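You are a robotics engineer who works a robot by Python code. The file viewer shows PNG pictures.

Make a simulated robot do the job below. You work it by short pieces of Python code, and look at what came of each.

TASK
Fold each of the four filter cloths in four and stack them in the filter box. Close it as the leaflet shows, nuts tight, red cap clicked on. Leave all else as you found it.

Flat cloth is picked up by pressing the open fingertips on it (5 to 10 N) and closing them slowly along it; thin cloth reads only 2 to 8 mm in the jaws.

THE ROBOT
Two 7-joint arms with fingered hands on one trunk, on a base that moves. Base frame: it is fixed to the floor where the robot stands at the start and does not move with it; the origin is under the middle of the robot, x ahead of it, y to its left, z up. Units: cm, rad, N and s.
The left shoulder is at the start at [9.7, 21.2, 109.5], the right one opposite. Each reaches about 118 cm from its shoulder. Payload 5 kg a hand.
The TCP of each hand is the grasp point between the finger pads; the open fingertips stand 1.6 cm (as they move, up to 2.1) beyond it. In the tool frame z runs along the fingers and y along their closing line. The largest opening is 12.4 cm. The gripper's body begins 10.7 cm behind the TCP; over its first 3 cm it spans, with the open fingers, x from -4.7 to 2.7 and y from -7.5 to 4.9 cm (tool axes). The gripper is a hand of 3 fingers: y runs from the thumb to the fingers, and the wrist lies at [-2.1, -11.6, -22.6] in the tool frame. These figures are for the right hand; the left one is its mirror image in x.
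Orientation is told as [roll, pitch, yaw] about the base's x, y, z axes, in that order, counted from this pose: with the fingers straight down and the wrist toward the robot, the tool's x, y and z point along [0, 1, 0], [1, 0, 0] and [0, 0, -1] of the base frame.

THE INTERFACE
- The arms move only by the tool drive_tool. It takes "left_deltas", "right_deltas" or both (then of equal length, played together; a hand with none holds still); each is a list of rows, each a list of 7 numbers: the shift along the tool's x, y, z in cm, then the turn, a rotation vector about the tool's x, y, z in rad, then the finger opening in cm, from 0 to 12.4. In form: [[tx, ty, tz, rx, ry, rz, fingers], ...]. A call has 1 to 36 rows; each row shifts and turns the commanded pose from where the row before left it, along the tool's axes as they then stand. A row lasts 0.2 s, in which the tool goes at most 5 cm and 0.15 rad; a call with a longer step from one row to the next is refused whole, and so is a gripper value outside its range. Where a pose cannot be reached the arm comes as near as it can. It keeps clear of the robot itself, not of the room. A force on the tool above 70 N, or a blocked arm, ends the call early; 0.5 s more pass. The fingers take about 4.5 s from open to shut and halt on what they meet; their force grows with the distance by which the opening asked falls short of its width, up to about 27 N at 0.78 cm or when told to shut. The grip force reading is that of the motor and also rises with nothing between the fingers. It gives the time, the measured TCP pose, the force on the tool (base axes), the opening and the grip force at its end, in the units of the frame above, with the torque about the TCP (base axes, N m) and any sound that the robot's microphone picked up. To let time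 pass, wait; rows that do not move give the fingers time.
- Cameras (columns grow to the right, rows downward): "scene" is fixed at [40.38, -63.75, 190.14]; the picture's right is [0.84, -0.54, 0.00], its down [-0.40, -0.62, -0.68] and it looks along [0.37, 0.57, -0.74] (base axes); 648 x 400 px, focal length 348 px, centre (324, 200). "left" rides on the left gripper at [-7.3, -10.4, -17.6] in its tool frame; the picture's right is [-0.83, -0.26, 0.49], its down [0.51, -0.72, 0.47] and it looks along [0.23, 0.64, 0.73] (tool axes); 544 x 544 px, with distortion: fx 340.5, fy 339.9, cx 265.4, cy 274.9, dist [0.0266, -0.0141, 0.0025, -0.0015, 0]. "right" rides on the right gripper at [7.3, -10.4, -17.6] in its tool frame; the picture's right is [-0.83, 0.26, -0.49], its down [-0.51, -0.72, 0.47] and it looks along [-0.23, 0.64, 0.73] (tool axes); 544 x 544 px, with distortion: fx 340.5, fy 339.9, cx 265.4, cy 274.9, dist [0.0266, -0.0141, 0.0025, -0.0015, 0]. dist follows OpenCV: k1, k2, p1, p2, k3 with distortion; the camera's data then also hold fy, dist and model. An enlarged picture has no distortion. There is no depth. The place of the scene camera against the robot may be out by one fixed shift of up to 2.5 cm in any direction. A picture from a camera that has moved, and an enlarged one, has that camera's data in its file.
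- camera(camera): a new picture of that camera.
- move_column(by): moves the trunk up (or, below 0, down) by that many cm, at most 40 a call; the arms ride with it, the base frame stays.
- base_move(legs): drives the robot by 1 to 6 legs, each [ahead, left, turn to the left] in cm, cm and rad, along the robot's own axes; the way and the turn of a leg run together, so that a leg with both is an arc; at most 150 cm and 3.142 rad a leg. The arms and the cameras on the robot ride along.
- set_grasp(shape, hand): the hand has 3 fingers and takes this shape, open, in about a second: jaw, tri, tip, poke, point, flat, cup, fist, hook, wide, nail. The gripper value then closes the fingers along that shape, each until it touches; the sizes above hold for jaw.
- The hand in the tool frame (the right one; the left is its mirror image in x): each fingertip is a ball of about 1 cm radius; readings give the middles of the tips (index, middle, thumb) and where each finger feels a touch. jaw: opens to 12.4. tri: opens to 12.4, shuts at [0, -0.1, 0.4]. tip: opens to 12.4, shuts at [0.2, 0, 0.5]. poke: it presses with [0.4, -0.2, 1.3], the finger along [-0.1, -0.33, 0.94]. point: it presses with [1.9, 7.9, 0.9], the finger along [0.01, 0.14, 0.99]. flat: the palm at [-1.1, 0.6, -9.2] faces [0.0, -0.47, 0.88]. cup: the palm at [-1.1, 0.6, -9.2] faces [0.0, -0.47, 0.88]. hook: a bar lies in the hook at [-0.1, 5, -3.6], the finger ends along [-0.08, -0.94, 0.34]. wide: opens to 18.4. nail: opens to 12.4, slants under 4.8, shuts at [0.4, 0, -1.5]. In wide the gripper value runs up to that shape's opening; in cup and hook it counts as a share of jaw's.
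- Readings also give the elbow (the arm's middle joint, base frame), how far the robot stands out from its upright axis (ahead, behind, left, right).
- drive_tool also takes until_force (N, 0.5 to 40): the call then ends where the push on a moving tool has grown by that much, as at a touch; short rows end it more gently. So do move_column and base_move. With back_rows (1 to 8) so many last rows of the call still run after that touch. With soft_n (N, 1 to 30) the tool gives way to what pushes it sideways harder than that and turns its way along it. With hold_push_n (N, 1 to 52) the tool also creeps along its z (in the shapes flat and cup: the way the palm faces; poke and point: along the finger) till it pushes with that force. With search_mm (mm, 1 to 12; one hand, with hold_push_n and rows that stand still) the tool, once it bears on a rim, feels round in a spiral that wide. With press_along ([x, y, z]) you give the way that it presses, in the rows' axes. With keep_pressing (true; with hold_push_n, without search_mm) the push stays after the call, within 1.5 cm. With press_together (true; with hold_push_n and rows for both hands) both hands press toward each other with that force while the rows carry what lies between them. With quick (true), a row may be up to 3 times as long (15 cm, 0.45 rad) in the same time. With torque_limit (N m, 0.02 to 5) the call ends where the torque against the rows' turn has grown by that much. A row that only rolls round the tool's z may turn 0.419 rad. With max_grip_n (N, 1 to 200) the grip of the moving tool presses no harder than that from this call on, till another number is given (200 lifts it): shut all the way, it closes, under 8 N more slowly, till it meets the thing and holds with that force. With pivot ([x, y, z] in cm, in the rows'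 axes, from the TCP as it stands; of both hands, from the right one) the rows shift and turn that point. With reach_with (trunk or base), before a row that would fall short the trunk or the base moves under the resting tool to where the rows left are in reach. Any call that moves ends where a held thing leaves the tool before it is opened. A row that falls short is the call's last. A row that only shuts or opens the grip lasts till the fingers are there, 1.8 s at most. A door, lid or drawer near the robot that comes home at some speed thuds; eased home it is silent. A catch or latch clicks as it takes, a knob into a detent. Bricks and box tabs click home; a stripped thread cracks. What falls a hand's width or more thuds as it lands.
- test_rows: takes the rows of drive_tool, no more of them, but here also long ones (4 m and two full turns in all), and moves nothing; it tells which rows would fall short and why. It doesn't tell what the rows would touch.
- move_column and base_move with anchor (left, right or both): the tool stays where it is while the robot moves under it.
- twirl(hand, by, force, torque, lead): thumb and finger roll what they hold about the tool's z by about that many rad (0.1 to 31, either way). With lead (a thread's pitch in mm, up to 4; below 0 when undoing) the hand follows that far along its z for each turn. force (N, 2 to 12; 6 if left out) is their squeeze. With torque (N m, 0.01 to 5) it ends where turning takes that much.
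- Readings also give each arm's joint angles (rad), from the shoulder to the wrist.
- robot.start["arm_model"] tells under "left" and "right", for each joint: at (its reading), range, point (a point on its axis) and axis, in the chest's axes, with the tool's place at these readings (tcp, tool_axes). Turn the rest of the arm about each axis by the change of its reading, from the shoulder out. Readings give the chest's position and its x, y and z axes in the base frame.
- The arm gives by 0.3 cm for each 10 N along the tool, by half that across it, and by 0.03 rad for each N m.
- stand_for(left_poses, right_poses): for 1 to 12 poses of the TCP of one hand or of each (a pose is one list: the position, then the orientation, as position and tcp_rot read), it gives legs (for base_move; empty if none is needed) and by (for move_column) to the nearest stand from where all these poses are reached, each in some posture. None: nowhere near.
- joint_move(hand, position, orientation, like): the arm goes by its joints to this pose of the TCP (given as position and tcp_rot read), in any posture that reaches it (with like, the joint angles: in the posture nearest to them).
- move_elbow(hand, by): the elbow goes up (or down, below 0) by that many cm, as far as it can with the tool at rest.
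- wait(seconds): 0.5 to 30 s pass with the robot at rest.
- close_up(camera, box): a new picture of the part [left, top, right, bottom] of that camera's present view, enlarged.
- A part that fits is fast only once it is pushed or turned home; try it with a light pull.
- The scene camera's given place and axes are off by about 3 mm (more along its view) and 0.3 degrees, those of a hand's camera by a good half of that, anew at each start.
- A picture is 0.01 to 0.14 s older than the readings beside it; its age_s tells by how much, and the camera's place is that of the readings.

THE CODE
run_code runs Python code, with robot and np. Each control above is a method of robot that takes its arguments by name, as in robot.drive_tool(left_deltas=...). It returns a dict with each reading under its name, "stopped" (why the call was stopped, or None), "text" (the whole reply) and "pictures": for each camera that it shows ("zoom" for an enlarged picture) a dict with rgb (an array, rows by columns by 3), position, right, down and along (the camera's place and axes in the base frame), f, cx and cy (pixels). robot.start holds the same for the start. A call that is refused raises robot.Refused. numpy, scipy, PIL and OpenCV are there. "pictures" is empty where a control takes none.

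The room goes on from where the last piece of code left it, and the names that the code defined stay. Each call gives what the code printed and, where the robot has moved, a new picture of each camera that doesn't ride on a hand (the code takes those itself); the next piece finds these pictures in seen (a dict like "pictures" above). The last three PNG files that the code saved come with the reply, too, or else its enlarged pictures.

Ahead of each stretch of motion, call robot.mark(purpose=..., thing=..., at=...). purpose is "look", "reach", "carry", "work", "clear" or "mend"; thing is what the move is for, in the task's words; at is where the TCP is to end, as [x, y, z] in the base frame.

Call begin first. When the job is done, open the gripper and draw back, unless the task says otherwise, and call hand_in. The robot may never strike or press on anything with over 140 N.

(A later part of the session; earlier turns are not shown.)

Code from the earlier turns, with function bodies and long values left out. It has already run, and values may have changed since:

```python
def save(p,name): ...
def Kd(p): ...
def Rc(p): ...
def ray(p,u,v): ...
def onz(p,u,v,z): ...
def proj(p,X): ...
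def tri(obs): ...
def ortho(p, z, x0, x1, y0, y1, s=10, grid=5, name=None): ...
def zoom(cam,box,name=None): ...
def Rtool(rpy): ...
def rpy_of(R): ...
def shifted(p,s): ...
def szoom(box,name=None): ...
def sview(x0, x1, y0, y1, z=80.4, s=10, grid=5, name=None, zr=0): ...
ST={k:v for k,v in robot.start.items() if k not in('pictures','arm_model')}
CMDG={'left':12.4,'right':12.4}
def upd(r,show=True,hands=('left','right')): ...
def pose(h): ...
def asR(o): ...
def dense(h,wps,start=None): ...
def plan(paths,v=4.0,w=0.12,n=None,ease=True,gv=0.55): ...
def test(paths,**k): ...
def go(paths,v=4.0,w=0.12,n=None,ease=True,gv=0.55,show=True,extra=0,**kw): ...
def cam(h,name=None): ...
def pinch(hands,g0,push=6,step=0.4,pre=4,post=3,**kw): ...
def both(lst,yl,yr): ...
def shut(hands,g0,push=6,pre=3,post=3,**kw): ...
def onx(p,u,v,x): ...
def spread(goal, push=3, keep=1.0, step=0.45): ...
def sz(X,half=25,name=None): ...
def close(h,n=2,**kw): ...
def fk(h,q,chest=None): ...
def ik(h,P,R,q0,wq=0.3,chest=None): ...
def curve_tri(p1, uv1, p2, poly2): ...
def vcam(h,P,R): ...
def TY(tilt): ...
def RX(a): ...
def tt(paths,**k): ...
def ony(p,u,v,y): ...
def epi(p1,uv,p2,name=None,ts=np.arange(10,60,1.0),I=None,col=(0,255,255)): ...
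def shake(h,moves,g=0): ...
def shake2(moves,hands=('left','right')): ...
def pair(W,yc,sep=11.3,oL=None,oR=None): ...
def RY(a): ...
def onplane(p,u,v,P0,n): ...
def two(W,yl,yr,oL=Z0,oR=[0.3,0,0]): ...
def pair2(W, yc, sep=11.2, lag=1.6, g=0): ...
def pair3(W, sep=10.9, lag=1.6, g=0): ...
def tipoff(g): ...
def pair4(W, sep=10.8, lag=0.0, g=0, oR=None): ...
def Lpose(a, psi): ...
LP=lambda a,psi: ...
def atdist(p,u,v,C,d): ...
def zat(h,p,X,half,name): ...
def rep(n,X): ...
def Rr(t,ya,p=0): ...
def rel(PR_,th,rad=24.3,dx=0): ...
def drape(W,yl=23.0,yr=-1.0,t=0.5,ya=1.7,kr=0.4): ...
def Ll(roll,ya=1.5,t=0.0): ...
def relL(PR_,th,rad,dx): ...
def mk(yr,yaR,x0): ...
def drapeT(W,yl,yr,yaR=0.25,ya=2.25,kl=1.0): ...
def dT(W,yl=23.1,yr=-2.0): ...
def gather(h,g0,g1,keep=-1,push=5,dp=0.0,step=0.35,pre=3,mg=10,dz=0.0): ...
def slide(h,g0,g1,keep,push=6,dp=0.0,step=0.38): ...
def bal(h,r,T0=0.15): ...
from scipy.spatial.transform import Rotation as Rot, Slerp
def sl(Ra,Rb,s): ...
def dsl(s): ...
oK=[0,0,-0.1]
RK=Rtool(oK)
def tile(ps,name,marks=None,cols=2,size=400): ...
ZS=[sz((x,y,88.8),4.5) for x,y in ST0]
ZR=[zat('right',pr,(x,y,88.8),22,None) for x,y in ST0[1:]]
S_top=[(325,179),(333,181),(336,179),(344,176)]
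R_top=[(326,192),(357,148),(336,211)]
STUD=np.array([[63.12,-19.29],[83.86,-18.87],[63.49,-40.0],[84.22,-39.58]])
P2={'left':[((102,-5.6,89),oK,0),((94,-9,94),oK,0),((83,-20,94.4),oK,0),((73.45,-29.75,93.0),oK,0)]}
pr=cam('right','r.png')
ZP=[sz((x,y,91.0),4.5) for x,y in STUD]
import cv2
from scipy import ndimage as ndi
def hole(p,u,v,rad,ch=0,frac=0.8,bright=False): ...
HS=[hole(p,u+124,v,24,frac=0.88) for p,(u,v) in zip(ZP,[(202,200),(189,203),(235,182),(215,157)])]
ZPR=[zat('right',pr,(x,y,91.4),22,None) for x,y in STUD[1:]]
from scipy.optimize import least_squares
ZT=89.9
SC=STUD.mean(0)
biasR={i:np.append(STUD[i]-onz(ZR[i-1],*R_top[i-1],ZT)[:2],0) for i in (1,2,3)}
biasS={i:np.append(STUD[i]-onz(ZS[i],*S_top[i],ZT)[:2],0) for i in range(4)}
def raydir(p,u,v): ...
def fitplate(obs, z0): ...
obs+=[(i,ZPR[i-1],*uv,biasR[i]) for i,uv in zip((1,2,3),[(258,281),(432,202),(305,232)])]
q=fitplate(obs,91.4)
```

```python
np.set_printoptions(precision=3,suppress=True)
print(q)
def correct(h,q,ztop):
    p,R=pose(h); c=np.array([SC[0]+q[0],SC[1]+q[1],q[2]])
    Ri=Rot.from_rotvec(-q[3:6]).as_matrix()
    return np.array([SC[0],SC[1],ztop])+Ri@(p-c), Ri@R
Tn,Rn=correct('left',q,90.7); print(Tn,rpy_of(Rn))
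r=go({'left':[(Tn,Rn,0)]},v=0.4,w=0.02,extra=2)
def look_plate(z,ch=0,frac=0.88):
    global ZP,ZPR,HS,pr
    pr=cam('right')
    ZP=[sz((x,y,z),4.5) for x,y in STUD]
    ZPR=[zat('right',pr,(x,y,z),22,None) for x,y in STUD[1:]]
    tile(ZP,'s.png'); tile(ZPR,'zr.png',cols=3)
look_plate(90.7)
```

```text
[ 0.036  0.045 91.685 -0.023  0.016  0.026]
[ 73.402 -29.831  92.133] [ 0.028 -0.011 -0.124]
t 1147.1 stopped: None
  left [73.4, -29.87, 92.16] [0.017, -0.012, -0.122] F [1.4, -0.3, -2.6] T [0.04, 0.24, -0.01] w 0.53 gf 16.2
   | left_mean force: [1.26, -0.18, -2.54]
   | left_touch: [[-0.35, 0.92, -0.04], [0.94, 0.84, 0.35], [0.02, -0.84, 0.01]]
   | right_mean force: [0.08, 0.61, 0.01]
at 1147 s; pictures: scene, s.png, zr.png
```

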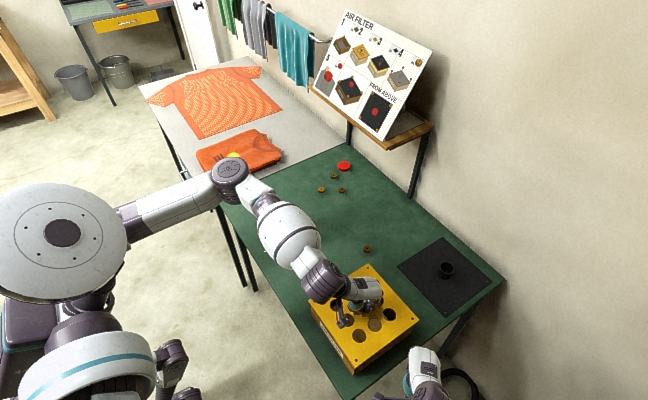

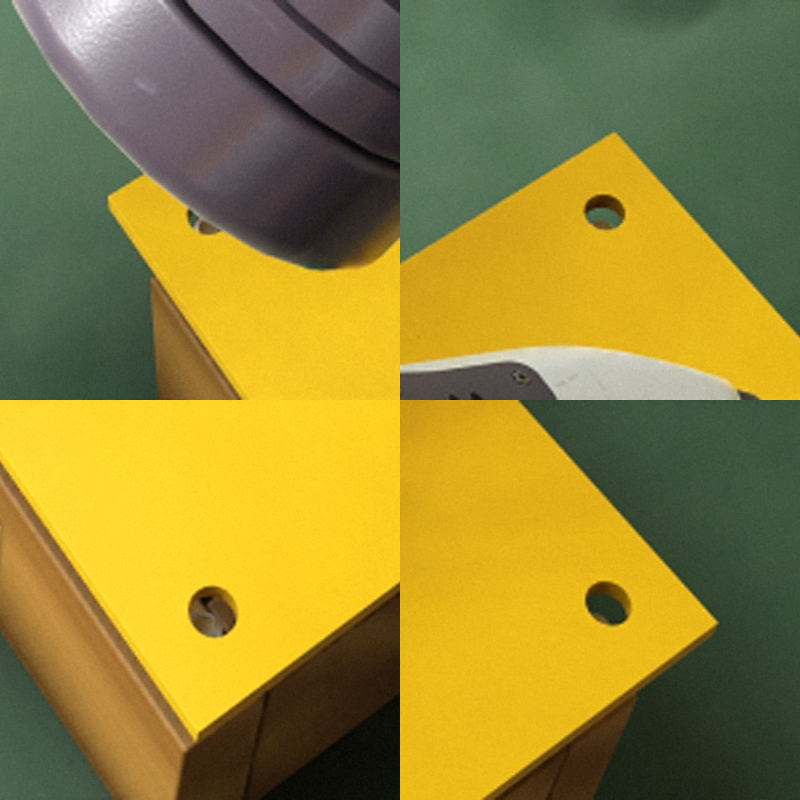

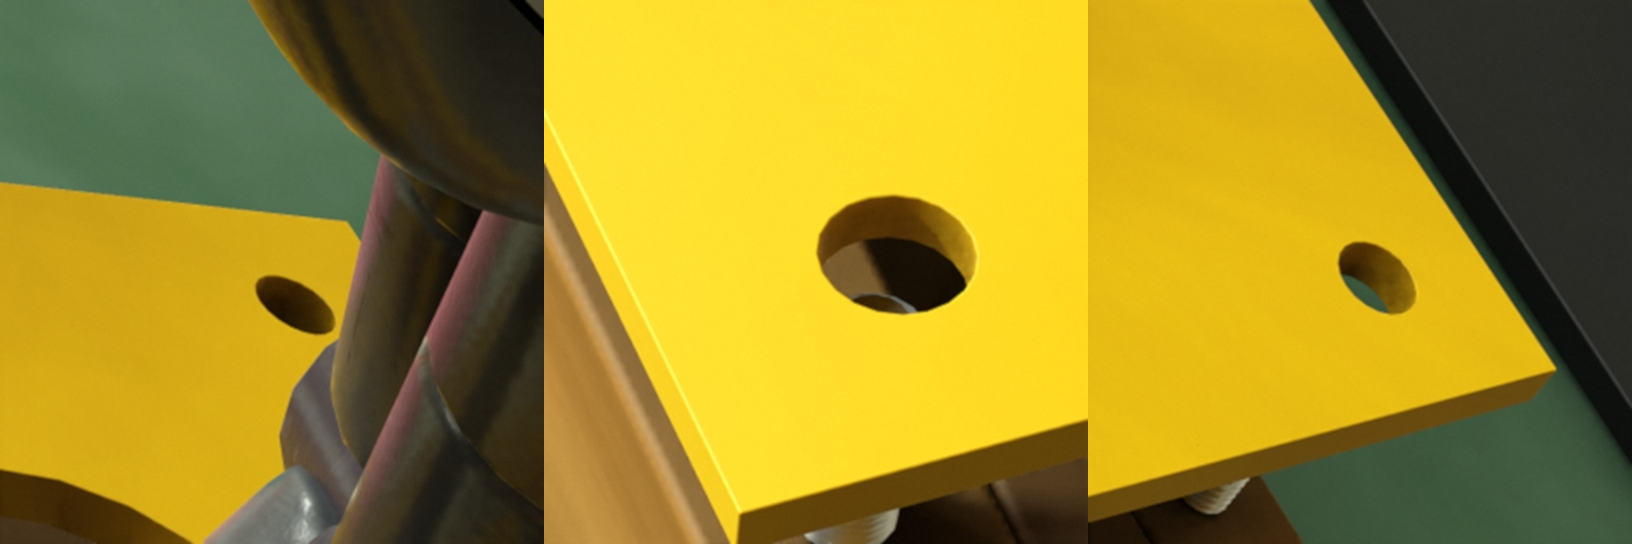

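```python
HS={i:hole(ZP[i],u+124,v,24,frac=0.88) for i,(u,v) in zip((1,2,3),[(205,212),(213,211),(207,203)])}
print(HS)
obs=[(i,ZP[i],HS[i][0],HS[i][1],biasS[i]) for i in (1,2,3)]
obs+=[(i,ZPR[i-1],*uv,biasR[i]) for i,uv in zip((1,2,3),[(295,305),(353,254),(289,278)])]
q=fitplate(obs,90.7)
```

```text
{1: (np.float64(327.8529862174579), np.float64(211.70826952526798), np.float64(20.38903409571014)), 2: (np.float64(336.29776561787503), np.float64(211.56269949840402), np.float64(26.4207036318311)), 3: (np.float64(331.70554926387314), np.float64(203.04077010192526), np.float64(23.70939178892142))}
shift [ 0.001 -0.057] z 90.73 rot [-0.01   0.001  0.003] rms 0.003
[[-0.03 -0.09 90.64]
 [-0.03 -0.03 90.61]
 [ 0.03 -0.09 90.85]
 [ 0.03 -0.03 90.82]]
at 1147 s; pictures: none, as the robot has not moved
```

```python
Tn,Rn=correct('left',q,90.45)
P={'left':[(Tn,Rn,0),(Tn-np.array([0,0,3.0]),Rn,0)]}
r=go(P,v=0.3,w=0.02,ease=False,until_force=5)
print(r['text'][:600])
pl=cam('left','l.png')
look_plate(87.8)
```

```text
t 1150.1 stopped: stopped in row 11 (left hand): the force on the tool changed by as much as was asked; the commanded pose now lies on the row's line, as far along as the tool got
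  left [73.46, -29.82, 89.24] [0.028, -0.014, -0.127] F [1.7, -0.4, -1.9] T [0.02, 0.31, -0.03] w 0.53 gf 16.1
   | left_touch: [[-0.41, 0.89, 0.0], [1.1, 0.81, 0.29], [0.04, -1.0, 0.19]]
time: 1150.1
left_position: [73.46, -29.82, 89.24]
left_tcp_rot: [0.028, -0.014, -0.127]
left_force: [1.7, -0.4, -1.9]
left_wrist_torque: [0.02, 0.31, -0.03]
left_grip_width: 0.53
left_grasp_force: 16.1
left_shape: jaw
left_fingertips: [[-0.89, 1.16, 0.55], [1.6, 1.06, 0.51], [-0.1, -1.33, 0.29]]
left_touch: [[-0.41, 0.89, 0.0], [1.1, 0.81, 0.29], [0.04, -1.0, 0.19]]
left_joint angles: [2.276, -0.007, -1.616, 1.548, 0.993, -1.47, 1.464]
left_elbow: [57.39, 17.19, 113.3]
right_position: [69.99, -52.93, 98.02]
right_tcp_rot: [0.004, -0.003, 0.646]
right_force: [-0.3, 0.6, -0.3]
right_wrist_torqu
at 1150 s; pictures: scene, l.png, s.png, zr.png
```

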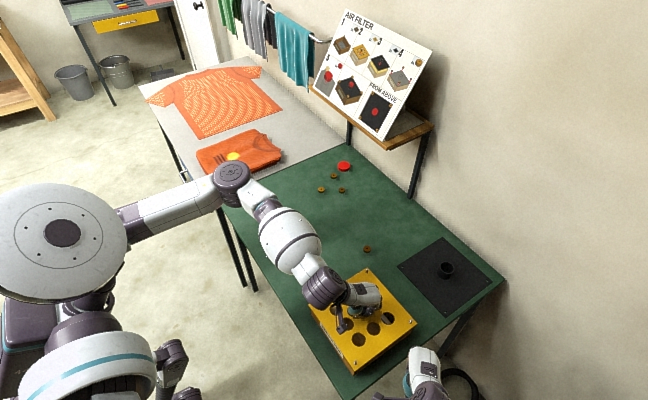

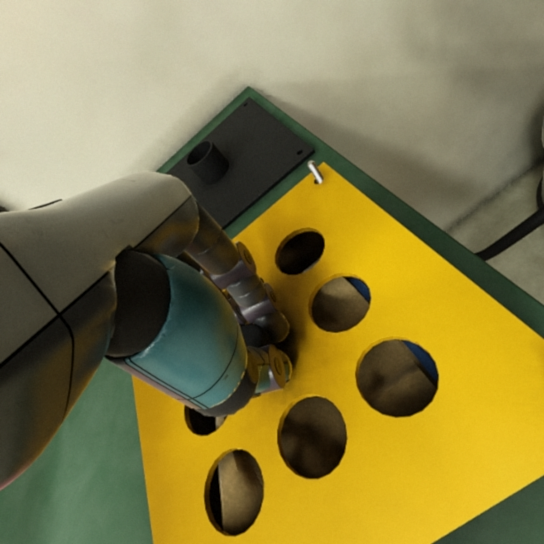

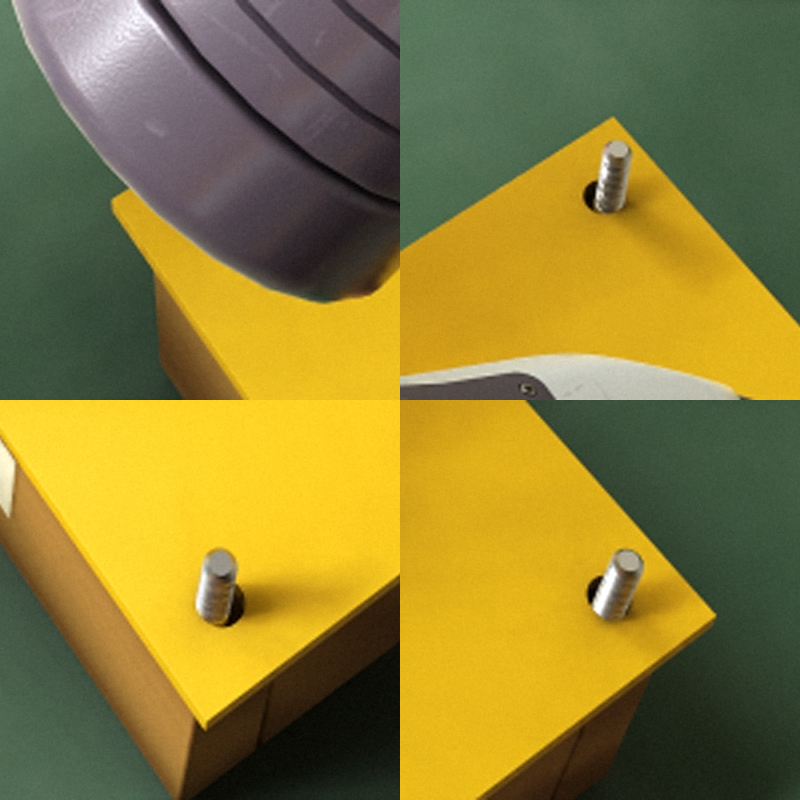

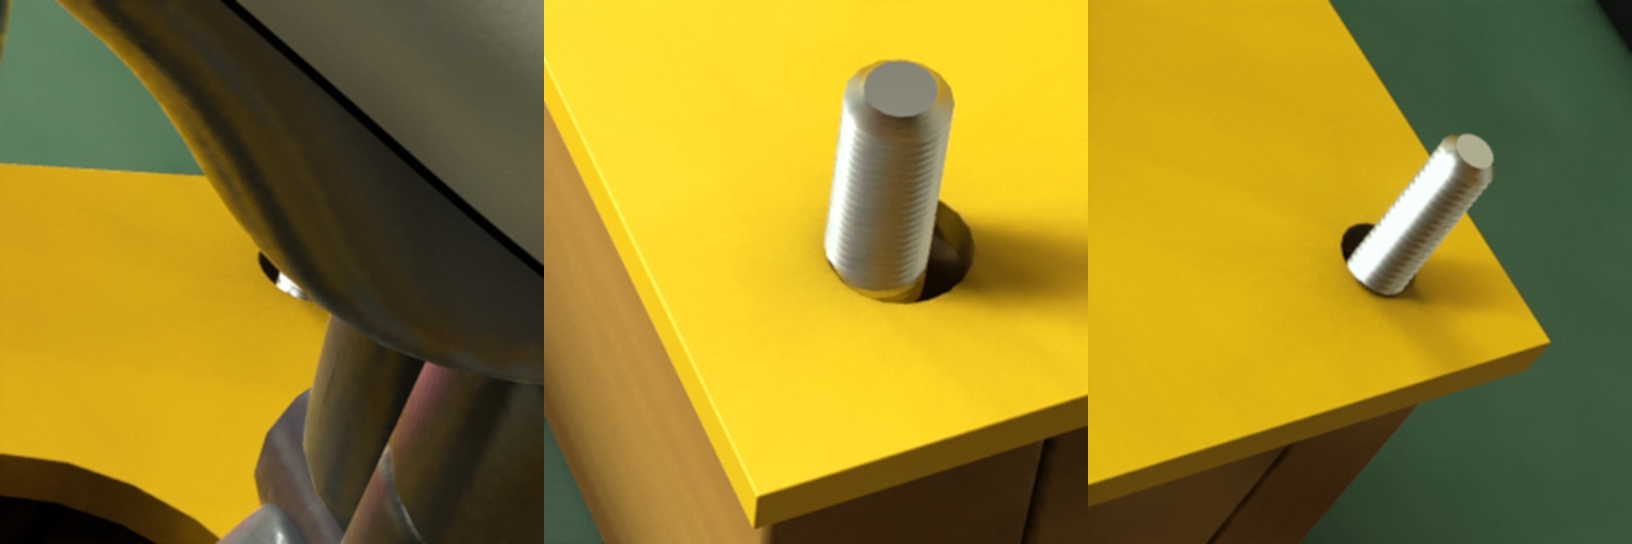

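```python
zs=sz((109.8,-30.9,82.5),7,'s.png')
zr=zat('right',pr,(109.8,-30.9,82.5),28,'zr.png')
zl=zat('left',pl,(109.8,-30.9,82.5),32,'zl.png')
```

```text
at 1150 s; pictures: s.png, zr.png, zl.png
```

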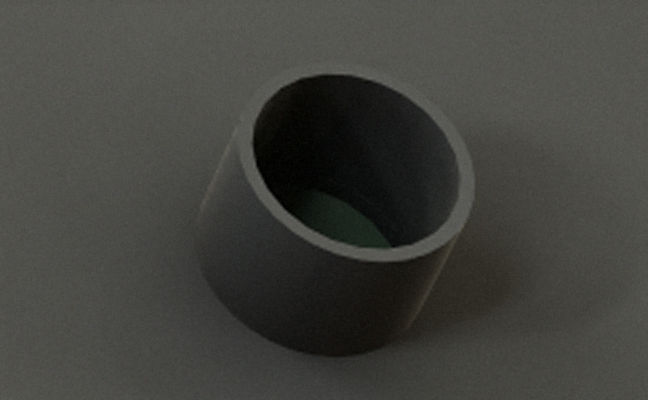

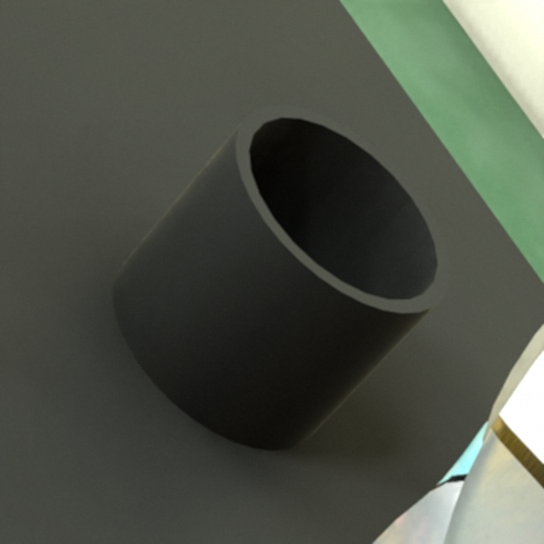

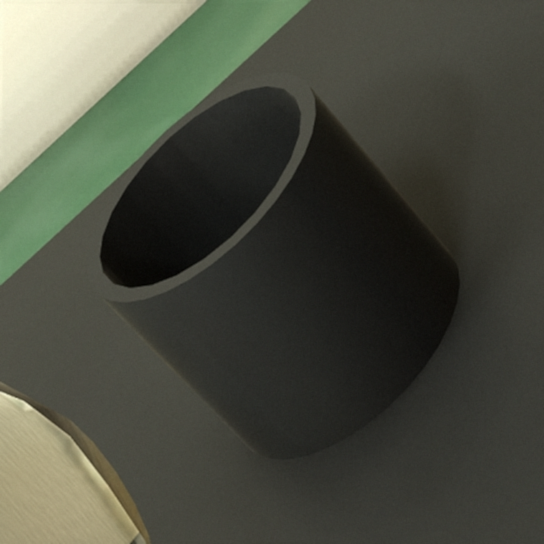

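```python
SP,res=tri([(zs,356,162),(zr,343,208),(zl,201,187)]); print(SP,res)
d=np.dot(SP-np.array(zs['position']),zs['along']); print('outer',244*d/zs['f'],'inner',216*d/zs['f'])
print(onz(zs,356,162,84.6))
```

```text
[109.725 -31.006  84.629] [0.07, 0.02, 0.07]
outer 5.281695358190763 inner 4.675599169545922
[109.768 -30.925  84.6  ]
at 1150 s; pictures: none, as the robot has not moved
```

```python
p0,R0=pose('left')
SPG=np.array([109.75,-31.0,82.8]); TL=SPG-0.35*RK[:,0]-0.1*RK[:,1]
robot.mark(purpose='clear', thing='yellow perforated plate', at=[75,-29.8,95])
P={'left':[(p0+np.array([0,0,0.05]),R0,1.6),(p0+np.array([0,0,0.3]),R0,3.0)]}
r=go(P,v=1.0,w=0.1)
robot.mark(purpose='reach', thing='black lid', at=list(TL))
P={'left':[(p0+np.array([0.2,0,3.5]),oK,3.8),((82,-30.2,95),oK,5.0),((98,-31,93),oK,6.5),(TL+np.array([-0.8,0,5.5]),oK,7.2)]}
print(tt(P))
r=go(P,v=3.0,w=0.1)
pl=cam('left','l.png')
zl=zat('left',pl,(109.75,-31,83.5),70,'zl.png')
zs=sz((73.6,-29.4,88),26,'s.png')
```

```text
t 1152.4 stopped: None
  left [73.43, -29.83, 89.53] [0.03, -0.017, -0.128] F [1.6, 0.2, -0.2] T [-0.04, 0.23, -0.06] w 3.12 gf 0.1
13 left hand would fall short: row 10, 11, 12, 13 (row 10: joint 2 at its end (1 is at the shoulder); short by 2.6 cm and 0.0 rad; no clear posture reaches the last pose from here; it does with the base 20.0 cm ahead and 0.0 to the left; with reach_with the robot
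False
t 1155.5 stopped: None
  left [98.7, -30.93, 92.64] [0.003, 0.005, -0.101] F [1.7, -0.1, -0.3] T [0.01, 0.24, -0.04] w 6.54 gf 0.0
   | left hand out of reach, approached as far as the arm can: row 12 (row 12: joint 2 at its end (1 is at the shoulder); short by 1.9 cm and 0.0 rad)
at 1155 s; pictures: scene, l.png, zl.png, s.png
```

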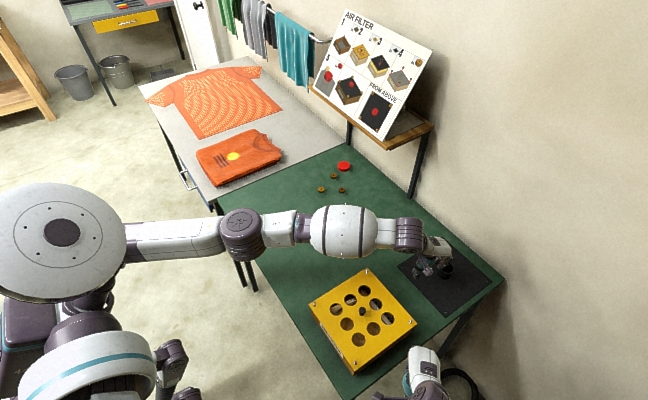

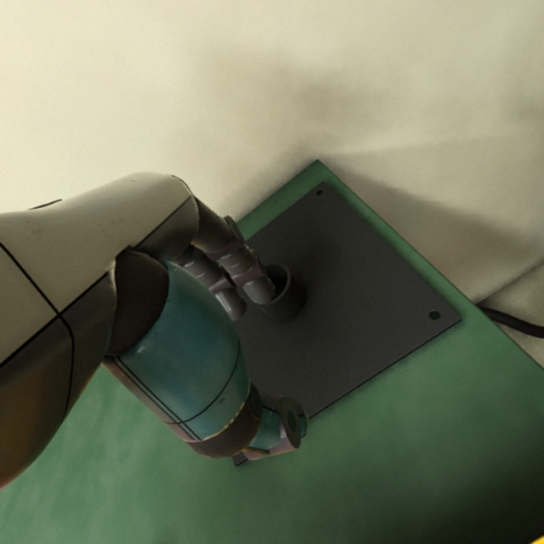

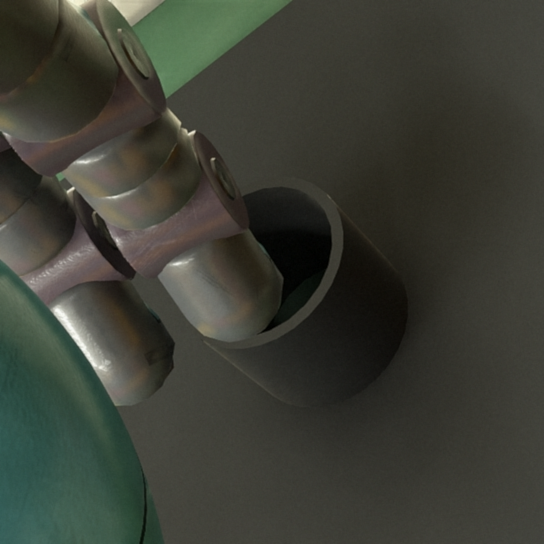

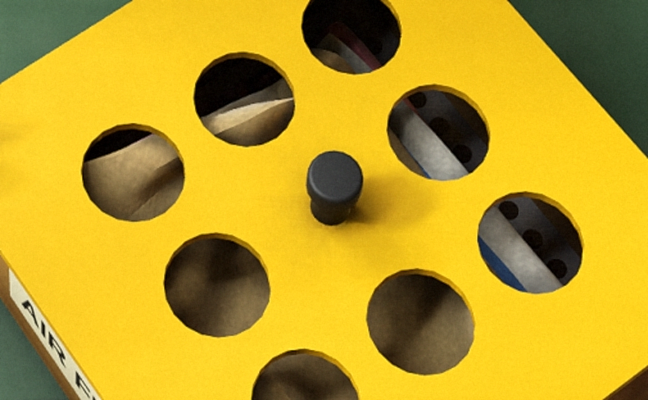

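```python
print(ST['left_elbow'],ST['left_joint angles'],ST['chest position'])
for yaw in (-0.6,-0.9,-1.2,-1.5,-1.8):
    o=[0,0,yaw]; Rk=Rtool(o); T=SPG-0.35*Rk[:,0]-0.1*Rk[:,1]
    print(yaw,end=' '); tt({'left':[((101,-30,92),[0,0,yaw*0.6],7),(T+np.array([-0.5,0,5.5]),o,7.2),(T,o,7),(T+np.array([-3,0,6]),o,7),((88,-29.5,95),o,7),((73.5,-29.5,94),o,7),((73.5,-29.5,90),o,7)]})
```

```text
[51.8, -1.71, 112.4] [2.251, -0.422, -1.482, 0.29, 1.131, -1.126, 0.686] [8.08, 0.01, 110.8]
-0.6 20 left hand would fall short: row 3, 4, 5, 6 (row 3: joint 2 at its end (1 is at the shoulder); short by 0.6 cm and 0.035 rad; another posture of the arm reaches the last pose; with reach_with the robot looks for a place from which the rows are in reach)
-0.9 22 left hand would fall short: row 5, 6, 7, 8 (row 5: joint 2 at its end (1 is at the shoulder); short by 1.1 cm and 0.105 rad; another posture of the arm reaches the last pose; with reach_with the robot looks for a place from which the rows are in reach)
-1.2 25 left hand would fall short: row 6, 7, 8, 9, 10, 11 (row 6: joint 2 at its end (1 is at the shoulder); short by 0.8 cm and 0.105 rad; another posture of the arm reaches the last pose; with reach_with the robot looks for a place from which the rows are in reach)
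-1.5 28 left hand would fall short: row 6, 7, 8, 9, 10, 11, 12, 13, 14, 25, 26 (row 6: joint 2 at its end (1 is at the shoulder); short by 0.4 cm and 0.07 rad; another posture of the arm reaches the last pose; with reach_with the robot looks for a place from which the
-1.8 30 left hand would fall short: row 7, 8, 9, 10, 11, 12, 13, 14, 15, 16, 23, 24, 25, 26, 27, 28 (row 7: joint 2 at its end (1 is at the shoulder); short by 0.4 cm and 0.087 rad; another posture of the arm reaches the last pose; with reach_with the robot looks for
at 1155 s; pictures: scene
```

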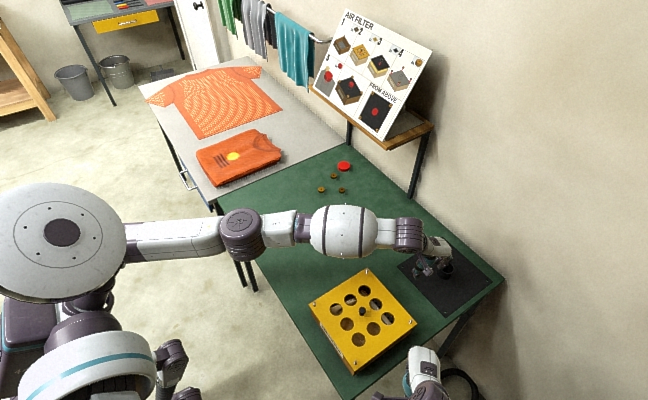

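```python
def handpix(h,T,o,X):
    R=Rtool(o) if np.ndim(o)==1 else o
    s=-1 if h=='left' else 1
    c=np.array(T)+R@np.array([7.3*s,-10.4,-17.6])
    rt=R@np.array([-0.83,0.26*s,-0.49*s]); dn=R@np.array([-0.51*s,-0.72,0.47]); al=R@np.array([-0.23*s,0.64,0.73])
    d=np.array(X)-c
    return np.round([265+340*(d@rt)/(d@al),275+340*(d@dn)/(d@al)])
for T,yaw in (((84,2,97),-1.2),((80,0,96),-1.2),((78,2,96),-1.1),((84,2,97),-1.5)):
    print(T,yaw,[handpix('left',T,[0,0,yaw],(x,y,90)) for x,y in STUD])
for yaw in (0.0,0.3,0.6):
    o=[0,0,yaw]; Rk=Rtool(o); T=SPG+0.35*Rk[:,0]-0.1*Rk[:,1]
    P={'left':[((92,-20,96),[0,0,-0.5],5),((84,-5,97),[0,0,-1.0],4),((80,1,96),[0,0,-1.2],4),((80,1,96),[0,0,-1.2],4),((80,1,96),[0,0,-1.2],4),((80,1,96),[0,0,-1.2],4)],
       'right':[((78,-51,98),[0,0,0.6],3.5),((94,-42,95),[0,0,(0.6+yaw)/2],6),(T+np.array([-0.8,-0.5,5.5]),o,7.2),(T,o,7),((92,-30,95),o,7),((73.5,-29.5,94),o,7)]}
    print(yaw,end=' '); tt(P)
```

```text
(84, 2, 97) -1.2 [array([541.,  93.]), array([308., 182.]), array([472., -11.]), array([304.,  77.])]
(80, 0, 96) -1.2 [array([491., 119.]), array([270., 201.]), array([436.,   8.]), array([275.,  92.])]
(78, 2, 96) -1.1 [array([490., 116.]), array([272., 185.]), array([456.,  -4.]), array([290.,  76.])]
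(84, 2, 97) -1.5 [array([433.,  96.]), array([258., 206.]), array([354.,  33.]), array([231., 122.])]
0.0 29 right hand would fall short: row 15, 16, 17 (row 15: joint 2 at its end (1 is at the shoulder); short by 2.4 cm and 0.035 rad; another posture of the arm reaches the last pose; with reach_with the robot looks for a place from which the rows are in reach)
0.3 29 right hand would fall short: row 15, 16, 17 (row 15: joint 2 at its end (1 is at the shoulder); short by 3.2 cm and 0.035 rad; another posture of the arm reaches the last pose; with reach_with the robot looks for a place from which the rows are in reach)
0.6 29 right hand would fall short: row 14, 15, 16, 17 (row 14: joint 2 at its end (1 is at the shoulder); short by 2.0 cm and 0.0 rad; another posture of the arm reaches the last pose; with reach_with the robot looks for a place from which the rows are in reach)
at 1155 s; pictures: scene
```

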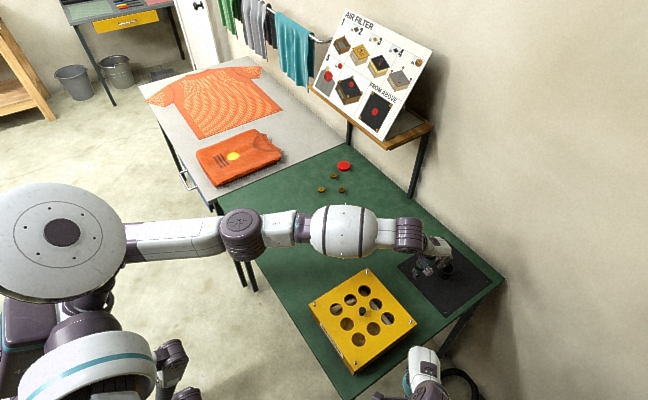

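```python
print(ST['chest axes'],ST['chest position'],ST['right_joint angles'],ST['right_elbow'],ST['trunk travel left (down, up)'],ST['stands out'])
am=robot.start['arm_model']['right']
print(type(am), am.keys() if isinstance(am,dict) else len(am))
try:
    print([j['range'] for j in am['joints']])
except Exception as e: print(am)
print(robot.stand_for(right_poses=[[109.7,-30.7,82.8,0,0,0],[73.5,-29.5,94,0,0,0]]))
print(robot.stand_for(left_poses=[[109.7,-31,82.8,0,0,-0.6],[73.5,-29.5,94,0,0,-0.6]]))
print(robot.stand_for(left_poses=[[111.5,35,81.7,0,0,0],[104,32.5,81.7,0,0,0]]))
```

```text
[[0.8124, 0.0002, -0.5831], [-0.0002, 1.0, 0.0], [0.5831, 0.0001, 0.8124]] [8.08, 0.01, 110.8] [-0.394, 1.707, 1.182, 1.672, 1.936, -1.131, -0.457] [18.7, -68.1, 113.61] [-28.5, 27.9] [108.0, 30.0, 30.0, 76.0]
<class 'dict'> dict_keys(['at', 'range', 'point', 'axis', 'slides', 'tcp', 'tool_axes'])
{'at': [0.5318, 1.45054, 0.39602, 2.00887, 1.33814, -1.30202, 0.40544], 'range': [[-1.15192, 2.96706], [-0.40143, 2.56563], [-2.56563, 2.56563], [0.03491, 2.51327], [-2.86234, 2.86234], [-2.00713, 2.00713], [-3.00197, 3.00197]], 'point': [[2.0, -12.8, 0.0], [2.0, -21.17, 0.0], [2.87, -35.42, -1.49], [7.07, -68.83, -2.08], [15.51, -66.77, 9.63], [31.08, -55.39, 32.64], [36.32, -55.39, 31.0]], 'axis': [[0.0, -1.0, 0.0], [-0.8619, 0.0, -0.5071], [0.0609, -0.9928, -0.1035], [-0.7969, -0.1107, 0.5938], [0.5184, 0.3792, 0.7665], [0.118, -0.9195, 0.3751], [0.9542, 0.0004, -0.2992]], 'slides': [False, False, False, False, False, False, False], 'tcp': [53.62, -53.24, 21.05], 'tool_axes': [[0.0, 1.0, 0.0013], [0.8132, -0.0008, 0.582], [0.582, 0.0011, -0.8132]]}
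{'stopped': None, 'text': 'legs: [[15.0, -7.5, 0.0]]\nby: 0.0', 'legs': [[15.0, -7.5, 0.0]], 'by': 0.0, 'pictures': {}}
{'stopped': None, 'text': 'legs: [[30.0, -7.5, 0.0]]\nby: 0.0', 'legs': [[30.0, -7.5, 0.0]], 'by': 0.0, 'pictures': {}}
{'stopped': None, 'text': 'legs: [[15.0, 7.5, 0.0]]\nby: -10.0', 'legs': [[15.0, 7.5, 0.0]], 'by': -10.0, 'pictures': {}}
at 1155 s; pictures: scene
```

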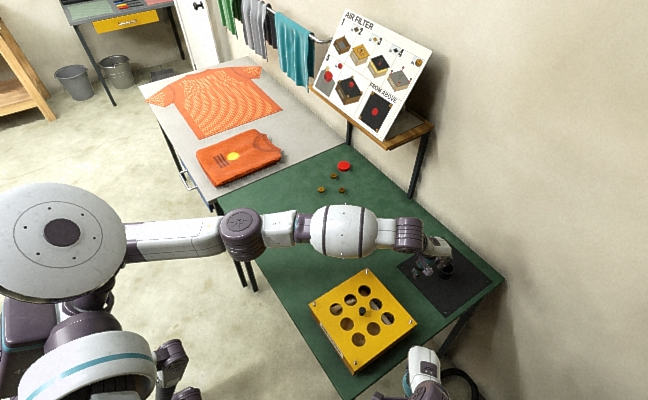

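```python
dx=np.array([7.0,0,0])
for yaw in (0.0,0.3):
    o=[0,0,yaw]; Rk=Rtool(o); T=SPG+0.35*Rk[:,0]-0.1*Rk[:,1]-dx
    LW=((73,1,96),[0,0,-1.3],4)
    P={'left':[((90,-20,96),[0,0,-0.5],5),((79,-5,97),[0,0,-1.0],4),LW,LW,LW,LW,LW],
       'right':[((76,-51,98),[0,0,0.6],3.5),((88,-42,95),[0,0,(0.6+yaw)/2],6),(T+np.array([-0.8,-0.5,5.5]),o,7.2),(T,o,7),((85,-30,95),o,7),((66.5,-29.5,94),o,7),((66.5,-29.5,90),o,7)]}
    print(yaw,end=' '); tt(P)
for yaw in (0,-0.5,-1.0):
    o=[0,0,yaw]
    print('L',yaw,end=' '); tt({'left':[((85,-5,95),o,4),((97,32.5,82),o,4),((104.5,35,82),o,4),((80,10,95),o,4),((56.1,-19.3,91),o,4),((56.1,-19.3,89),o,4)]})
    print('L2',yaw,end=' '); tt({'left':[((85,-15,97),o,4),((76.9,-18.9,89),o,4),((66.7,-29.4,94),o,4)]})
```

```text
0.0 30 every row is in reach
0.3 30 every row is in reach
L 0 44 every row is in reach
L2 0 15 every row is in reach
L -0.5 44 every row is in reach
L2 -0.5 15 every row is in reach
L -1.0 44 left hand would fall short: row 18, 19 (row 18: the arm is stretched; short by 1.2 cm and 0.0 rad; another posture of the arm reaches the last pose; with reach_with the robot looks for a place from which the rows are in reach)
L2 -1.0 16 every row is in reach
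at 1155 s; pictures: scene
```

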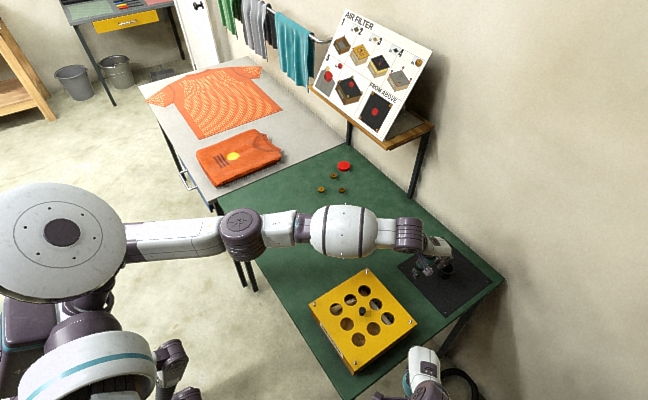

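```python
oL=[0,0,0.3]; RLd=Rtool(oL); TL=SPG+0.35*RLd[:,0]-0.1*RLd[:,1]
robot.mark(purpose='reach', thing='black lid', at=list(TL))
P={'left':[((89,-18,96),[0,0,-0.55],5.5),((79,-5,97),[0,0,-1.05],4.5),((73.5,1,96),[0,0,-1.3],4.2)],
   'right':[((76,-51,98),[0,0,0.6],3.5),((88,-42,95),[0,0,0.45],5.5),(TL+np.array([-8.0,-0.5,6.0]),oL,7.2)]}
if tt(P):
    r=go(P,v=3.2,w=0.12)
    r=robot.base_move(legs=[[7,0,0]]); upd(r,True,('left','right'))
    print(r['robot x, y, heading'])
pl=cam('left','l.png'); pr=cam('right','r.png')
```

```text
15 every row is in reach
t 1159.5 stopped: None
  left [73.56, 0.94, 95.9] [0.004, -0.003, -1.302] F [1.4, -0.3, -0.2] T [0.04, 0.22, -0.11] w 4.37 gf 0.0
  right [101.55, -31.25, 88.77] [0.002, 0.004, 0.302] F [-0.1, 0.4, -0.2] T [-0.09, 0.01, -0.05] w 7.11 gf 0.0
t 1161.1 stopped: None
  left [80.37, 0.95, 96.05] [0.004, -0.003, -1.302] F [1.0, -0.6, -0.2] T [0.06, 0.16, -0.1] w 4.37 gf 0.0
  right [108.38, -31.22, 89.02] [0.0, 0.0, 0.302] F [-0.5, 0.5, 0.4] T [-0.13, -0.02, -0.07] w 7.14 gf 0.0
[6.8, 0.02, -0.002]
at 1161 s; pictures: scene, l.png, r.png
```

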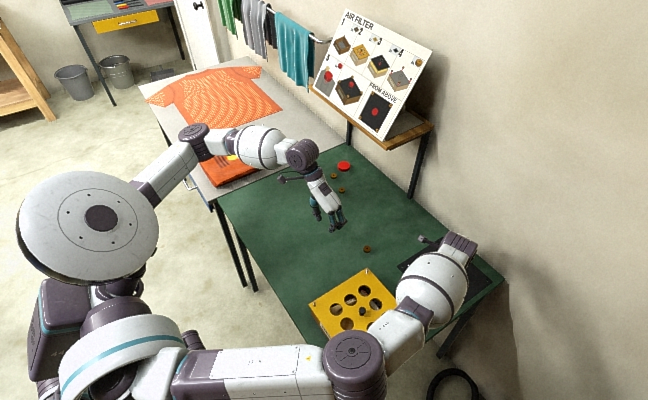

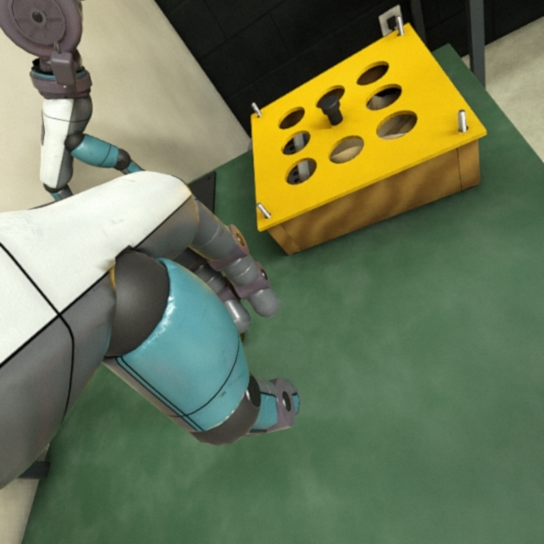

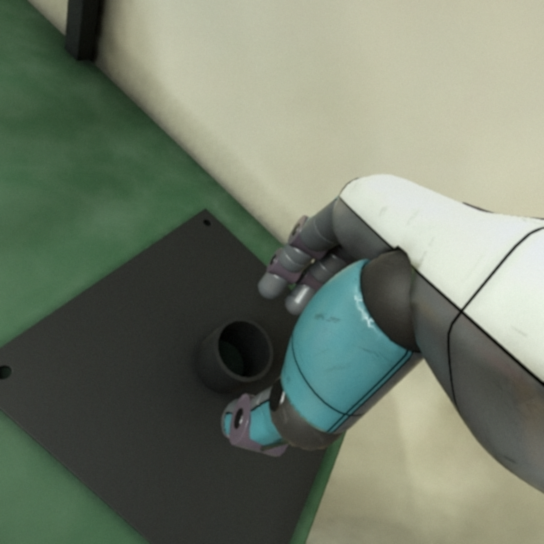

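```python
zr=zat('right',pr,(109.75,-31,84),55,'zr.png')
ZL=[zat('left',pl,(x,y,89.0),20,None) for x,y in STUD]
tile(ZL,'zl.png')
```

```text
at 1161 s; pictures: zr.png, zl.png
```

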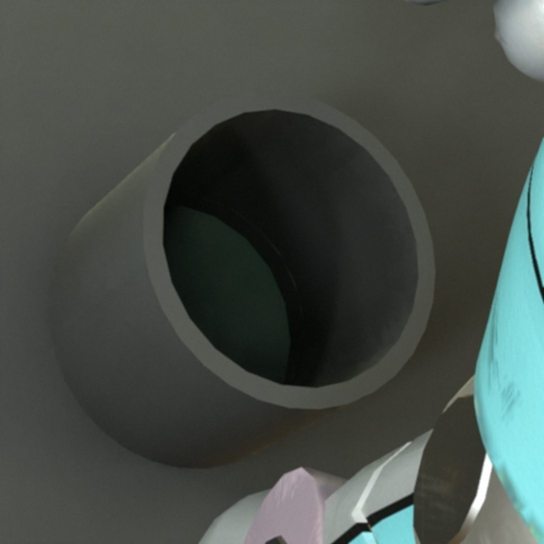

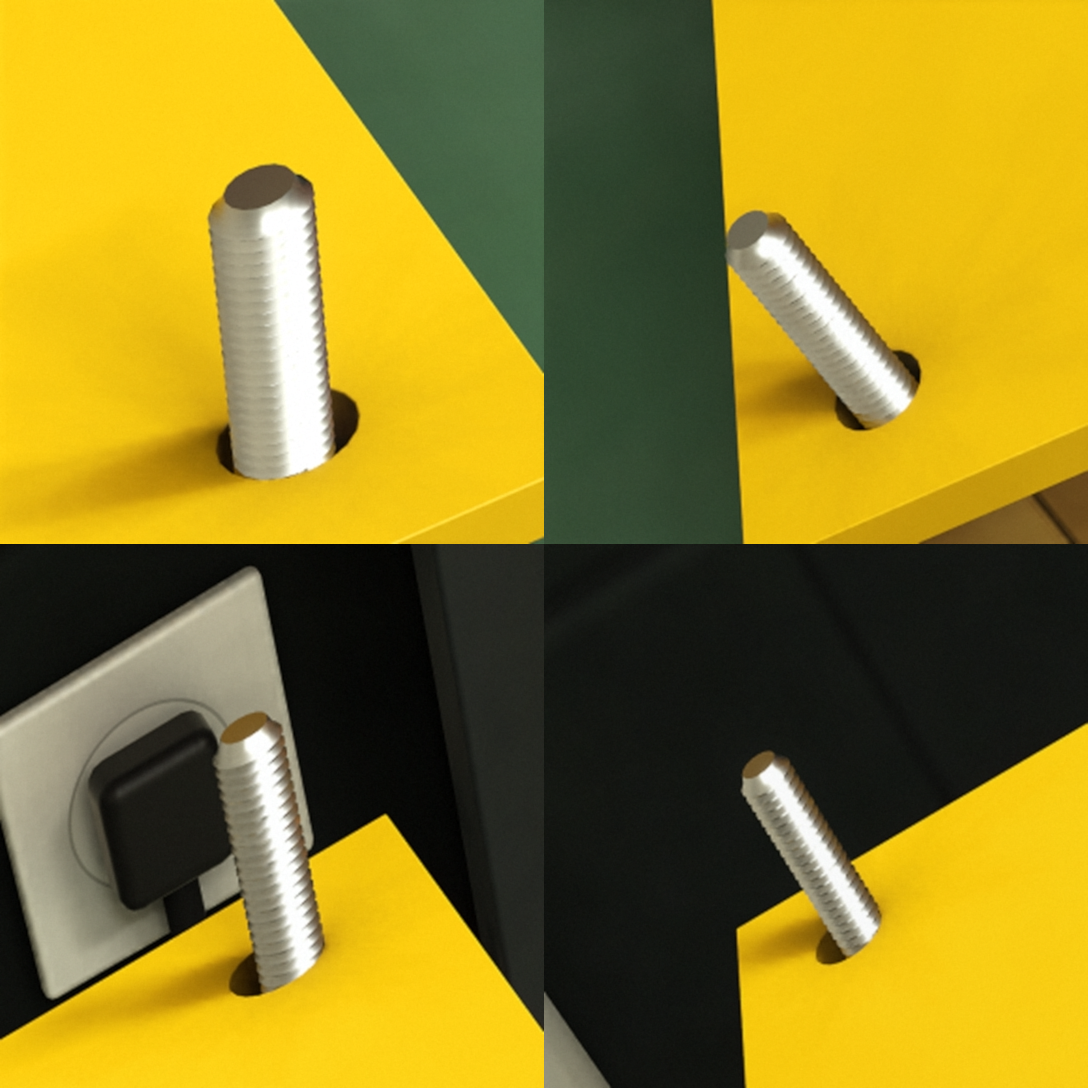

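```python
L_top=[(259,187),(204,230),(244,184),(215,221)]
biasL={i:np.append(STUD[i]-onz(ZL[i],*L_top[i],ZT)[:2],0) for i in range(4)}
print(biasL)
c=onz(zr,290,249,84.63); print(c)
if np.linalg.norm(c[:2]-SPG[:2])<0.6:
    SPG2=np.array([c[0],c[1],82.75]); TL=SPG2+0.35*RLd[:,0]-0.1*RLd[:,1]
    P={'right':[(TL+np.array([-0.1,0,3.6]),oL,7.2),(TL,oL,6.4)]}
    if tt(P):
        r=go(P,v=1.4,w=0.1)
        r=close('right',2,max_grip_n=20)
pr=cam('right','r.png')
```

```text
{0: array([-0.087, -0.212,  0.   ]), 1: array([-0.153, -0.148,  0.   ]), 2: array([-0.08 , -0.048,  0.   ]), 3: array([-0.179,  0.014,  0.   ])}
[109.865 -30.818  84.63 ]
4 every row is in reach
t 1162.9 stopped: None
  right [109.78, -30.49, 82.61] [0.0, 0.001, 0.302] F [0.0, 0.6, 0.0] T [-0.13, 0.04, -0.07] w 6.38 gf 0.0
t 1164.8 stopped: None
  right [109.77, -30.5, 82.62] [0.0, 0.0, 0.302] F [-0.4, 0.5, 0.1] T [-0.08, -0.03, -0.03] w 3.88 gf 13.7
   | left_mean force: [1.21, -0.15, -0.24]
   | right_mean force: [0.01, 0.61, 0.16]
   | right_touch: [[0.69, 2.16, 0.5], [-1.26, 2.33, 0.46], [0.13, -2.39, 0.4]]
   tips [[0.81, 2.78, 0.49], [-1.6, 2.84, 0.42], [-0.01, -3.23, 0.19]]
at 1165 s; pictures: scene, r.png
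```

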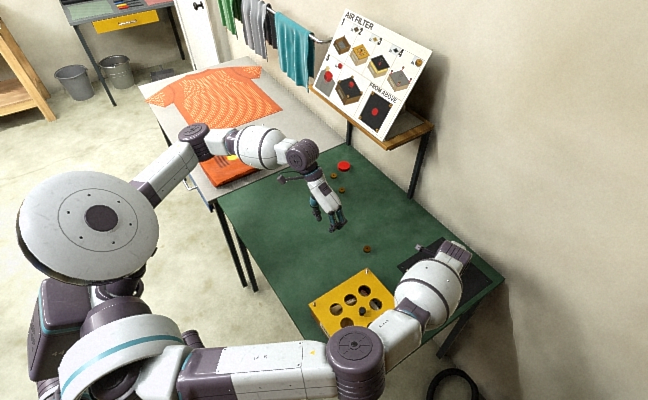

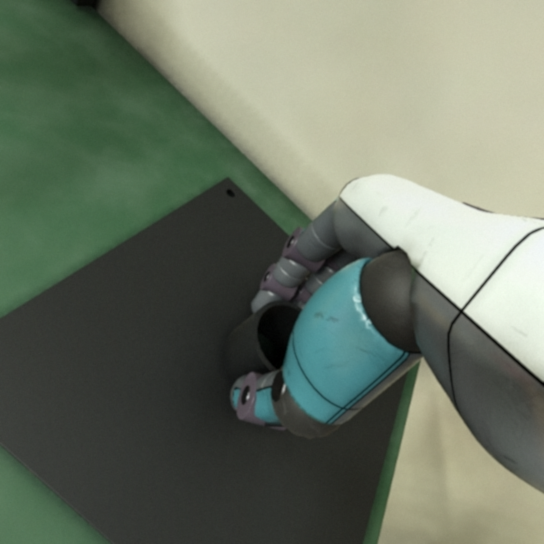

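```python
CMDG['right']=0
pT,_=pose('right'); off=pT[:2]-np.array([109.75,-31.0])
TB=np.array([SC[0]+off[0],SC[1]+off[1],93.3])
robot.mark(purpose='carry', thing='black lid', at=[TB[0],TB[1],90.0])
r=go({'right':[(pT+np.array([0,0,1.0]),oL,0),(pT+np.array([-0.4,0,3.0]),oL,0)]},v=1.0,w=0.1,extra=2)
if ST['right_force'][2]<-1.5:
    P={'right':[((106.5,-30.3,90.5),oL,0),((100,-30,94.8),oL,0),((82,-29.2,94.8),oL,0),(TB,oL,0)]}
    if tt(P): r=go(P,v=2.6,w=0.1,extra=3)
def look_lid(z):
    global ZP,ZPL,pl
    pl=cam('left')
    ZP=[sz((x,y,z),4.5) for x,y in STUD]
    ZPL=[zat('left',pl,(x,y,z),20,None) for x,y in STUD]
    tile(ZP,'s.png'); tile(ZPL,'zl.png')
look_lid(91.4)
pr=cam('right','r.png')
```

```text
t 1166.3 stopped: None
  right [109.42, -30.49, 85.56] [0.0, 0.001, 0.302] F [-0.2, 0.3, -3.9] T [-0.05, -0.01, -0.05] w 3.91 gf 20.3
   | left_mean force: [1.31, -0.38, -0.14]
   | right_mean force: [-0.3, 0.41, -3.81]
   | right_touch: [[0.79, 2.08, 0.47], [-1.09, 2.32, 0.44], [0.06, -2.47, 0.39]]
12 every row is in reach
t 1170.9 stopped: None
  right [73.67, -28.76, 93.32] [0.002, 0.001, 0.293] F [-0.2, 0.0, -3.6] T [-0.02, 0.0, -0.04] w 3.91 gf 19.8
   | left_mean force: [1.39, -0.41, -0.36]
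   | right_mean force: [-0.07, 0.4, -3.58]
   | right_touch: [[0.83, 2.1, 0.55], [-1.08, 2.35, 0.54], [0.19, -2.48, 0.4]]
at 1171 s; pictures: scene, s.png, zl.png, r.png
```

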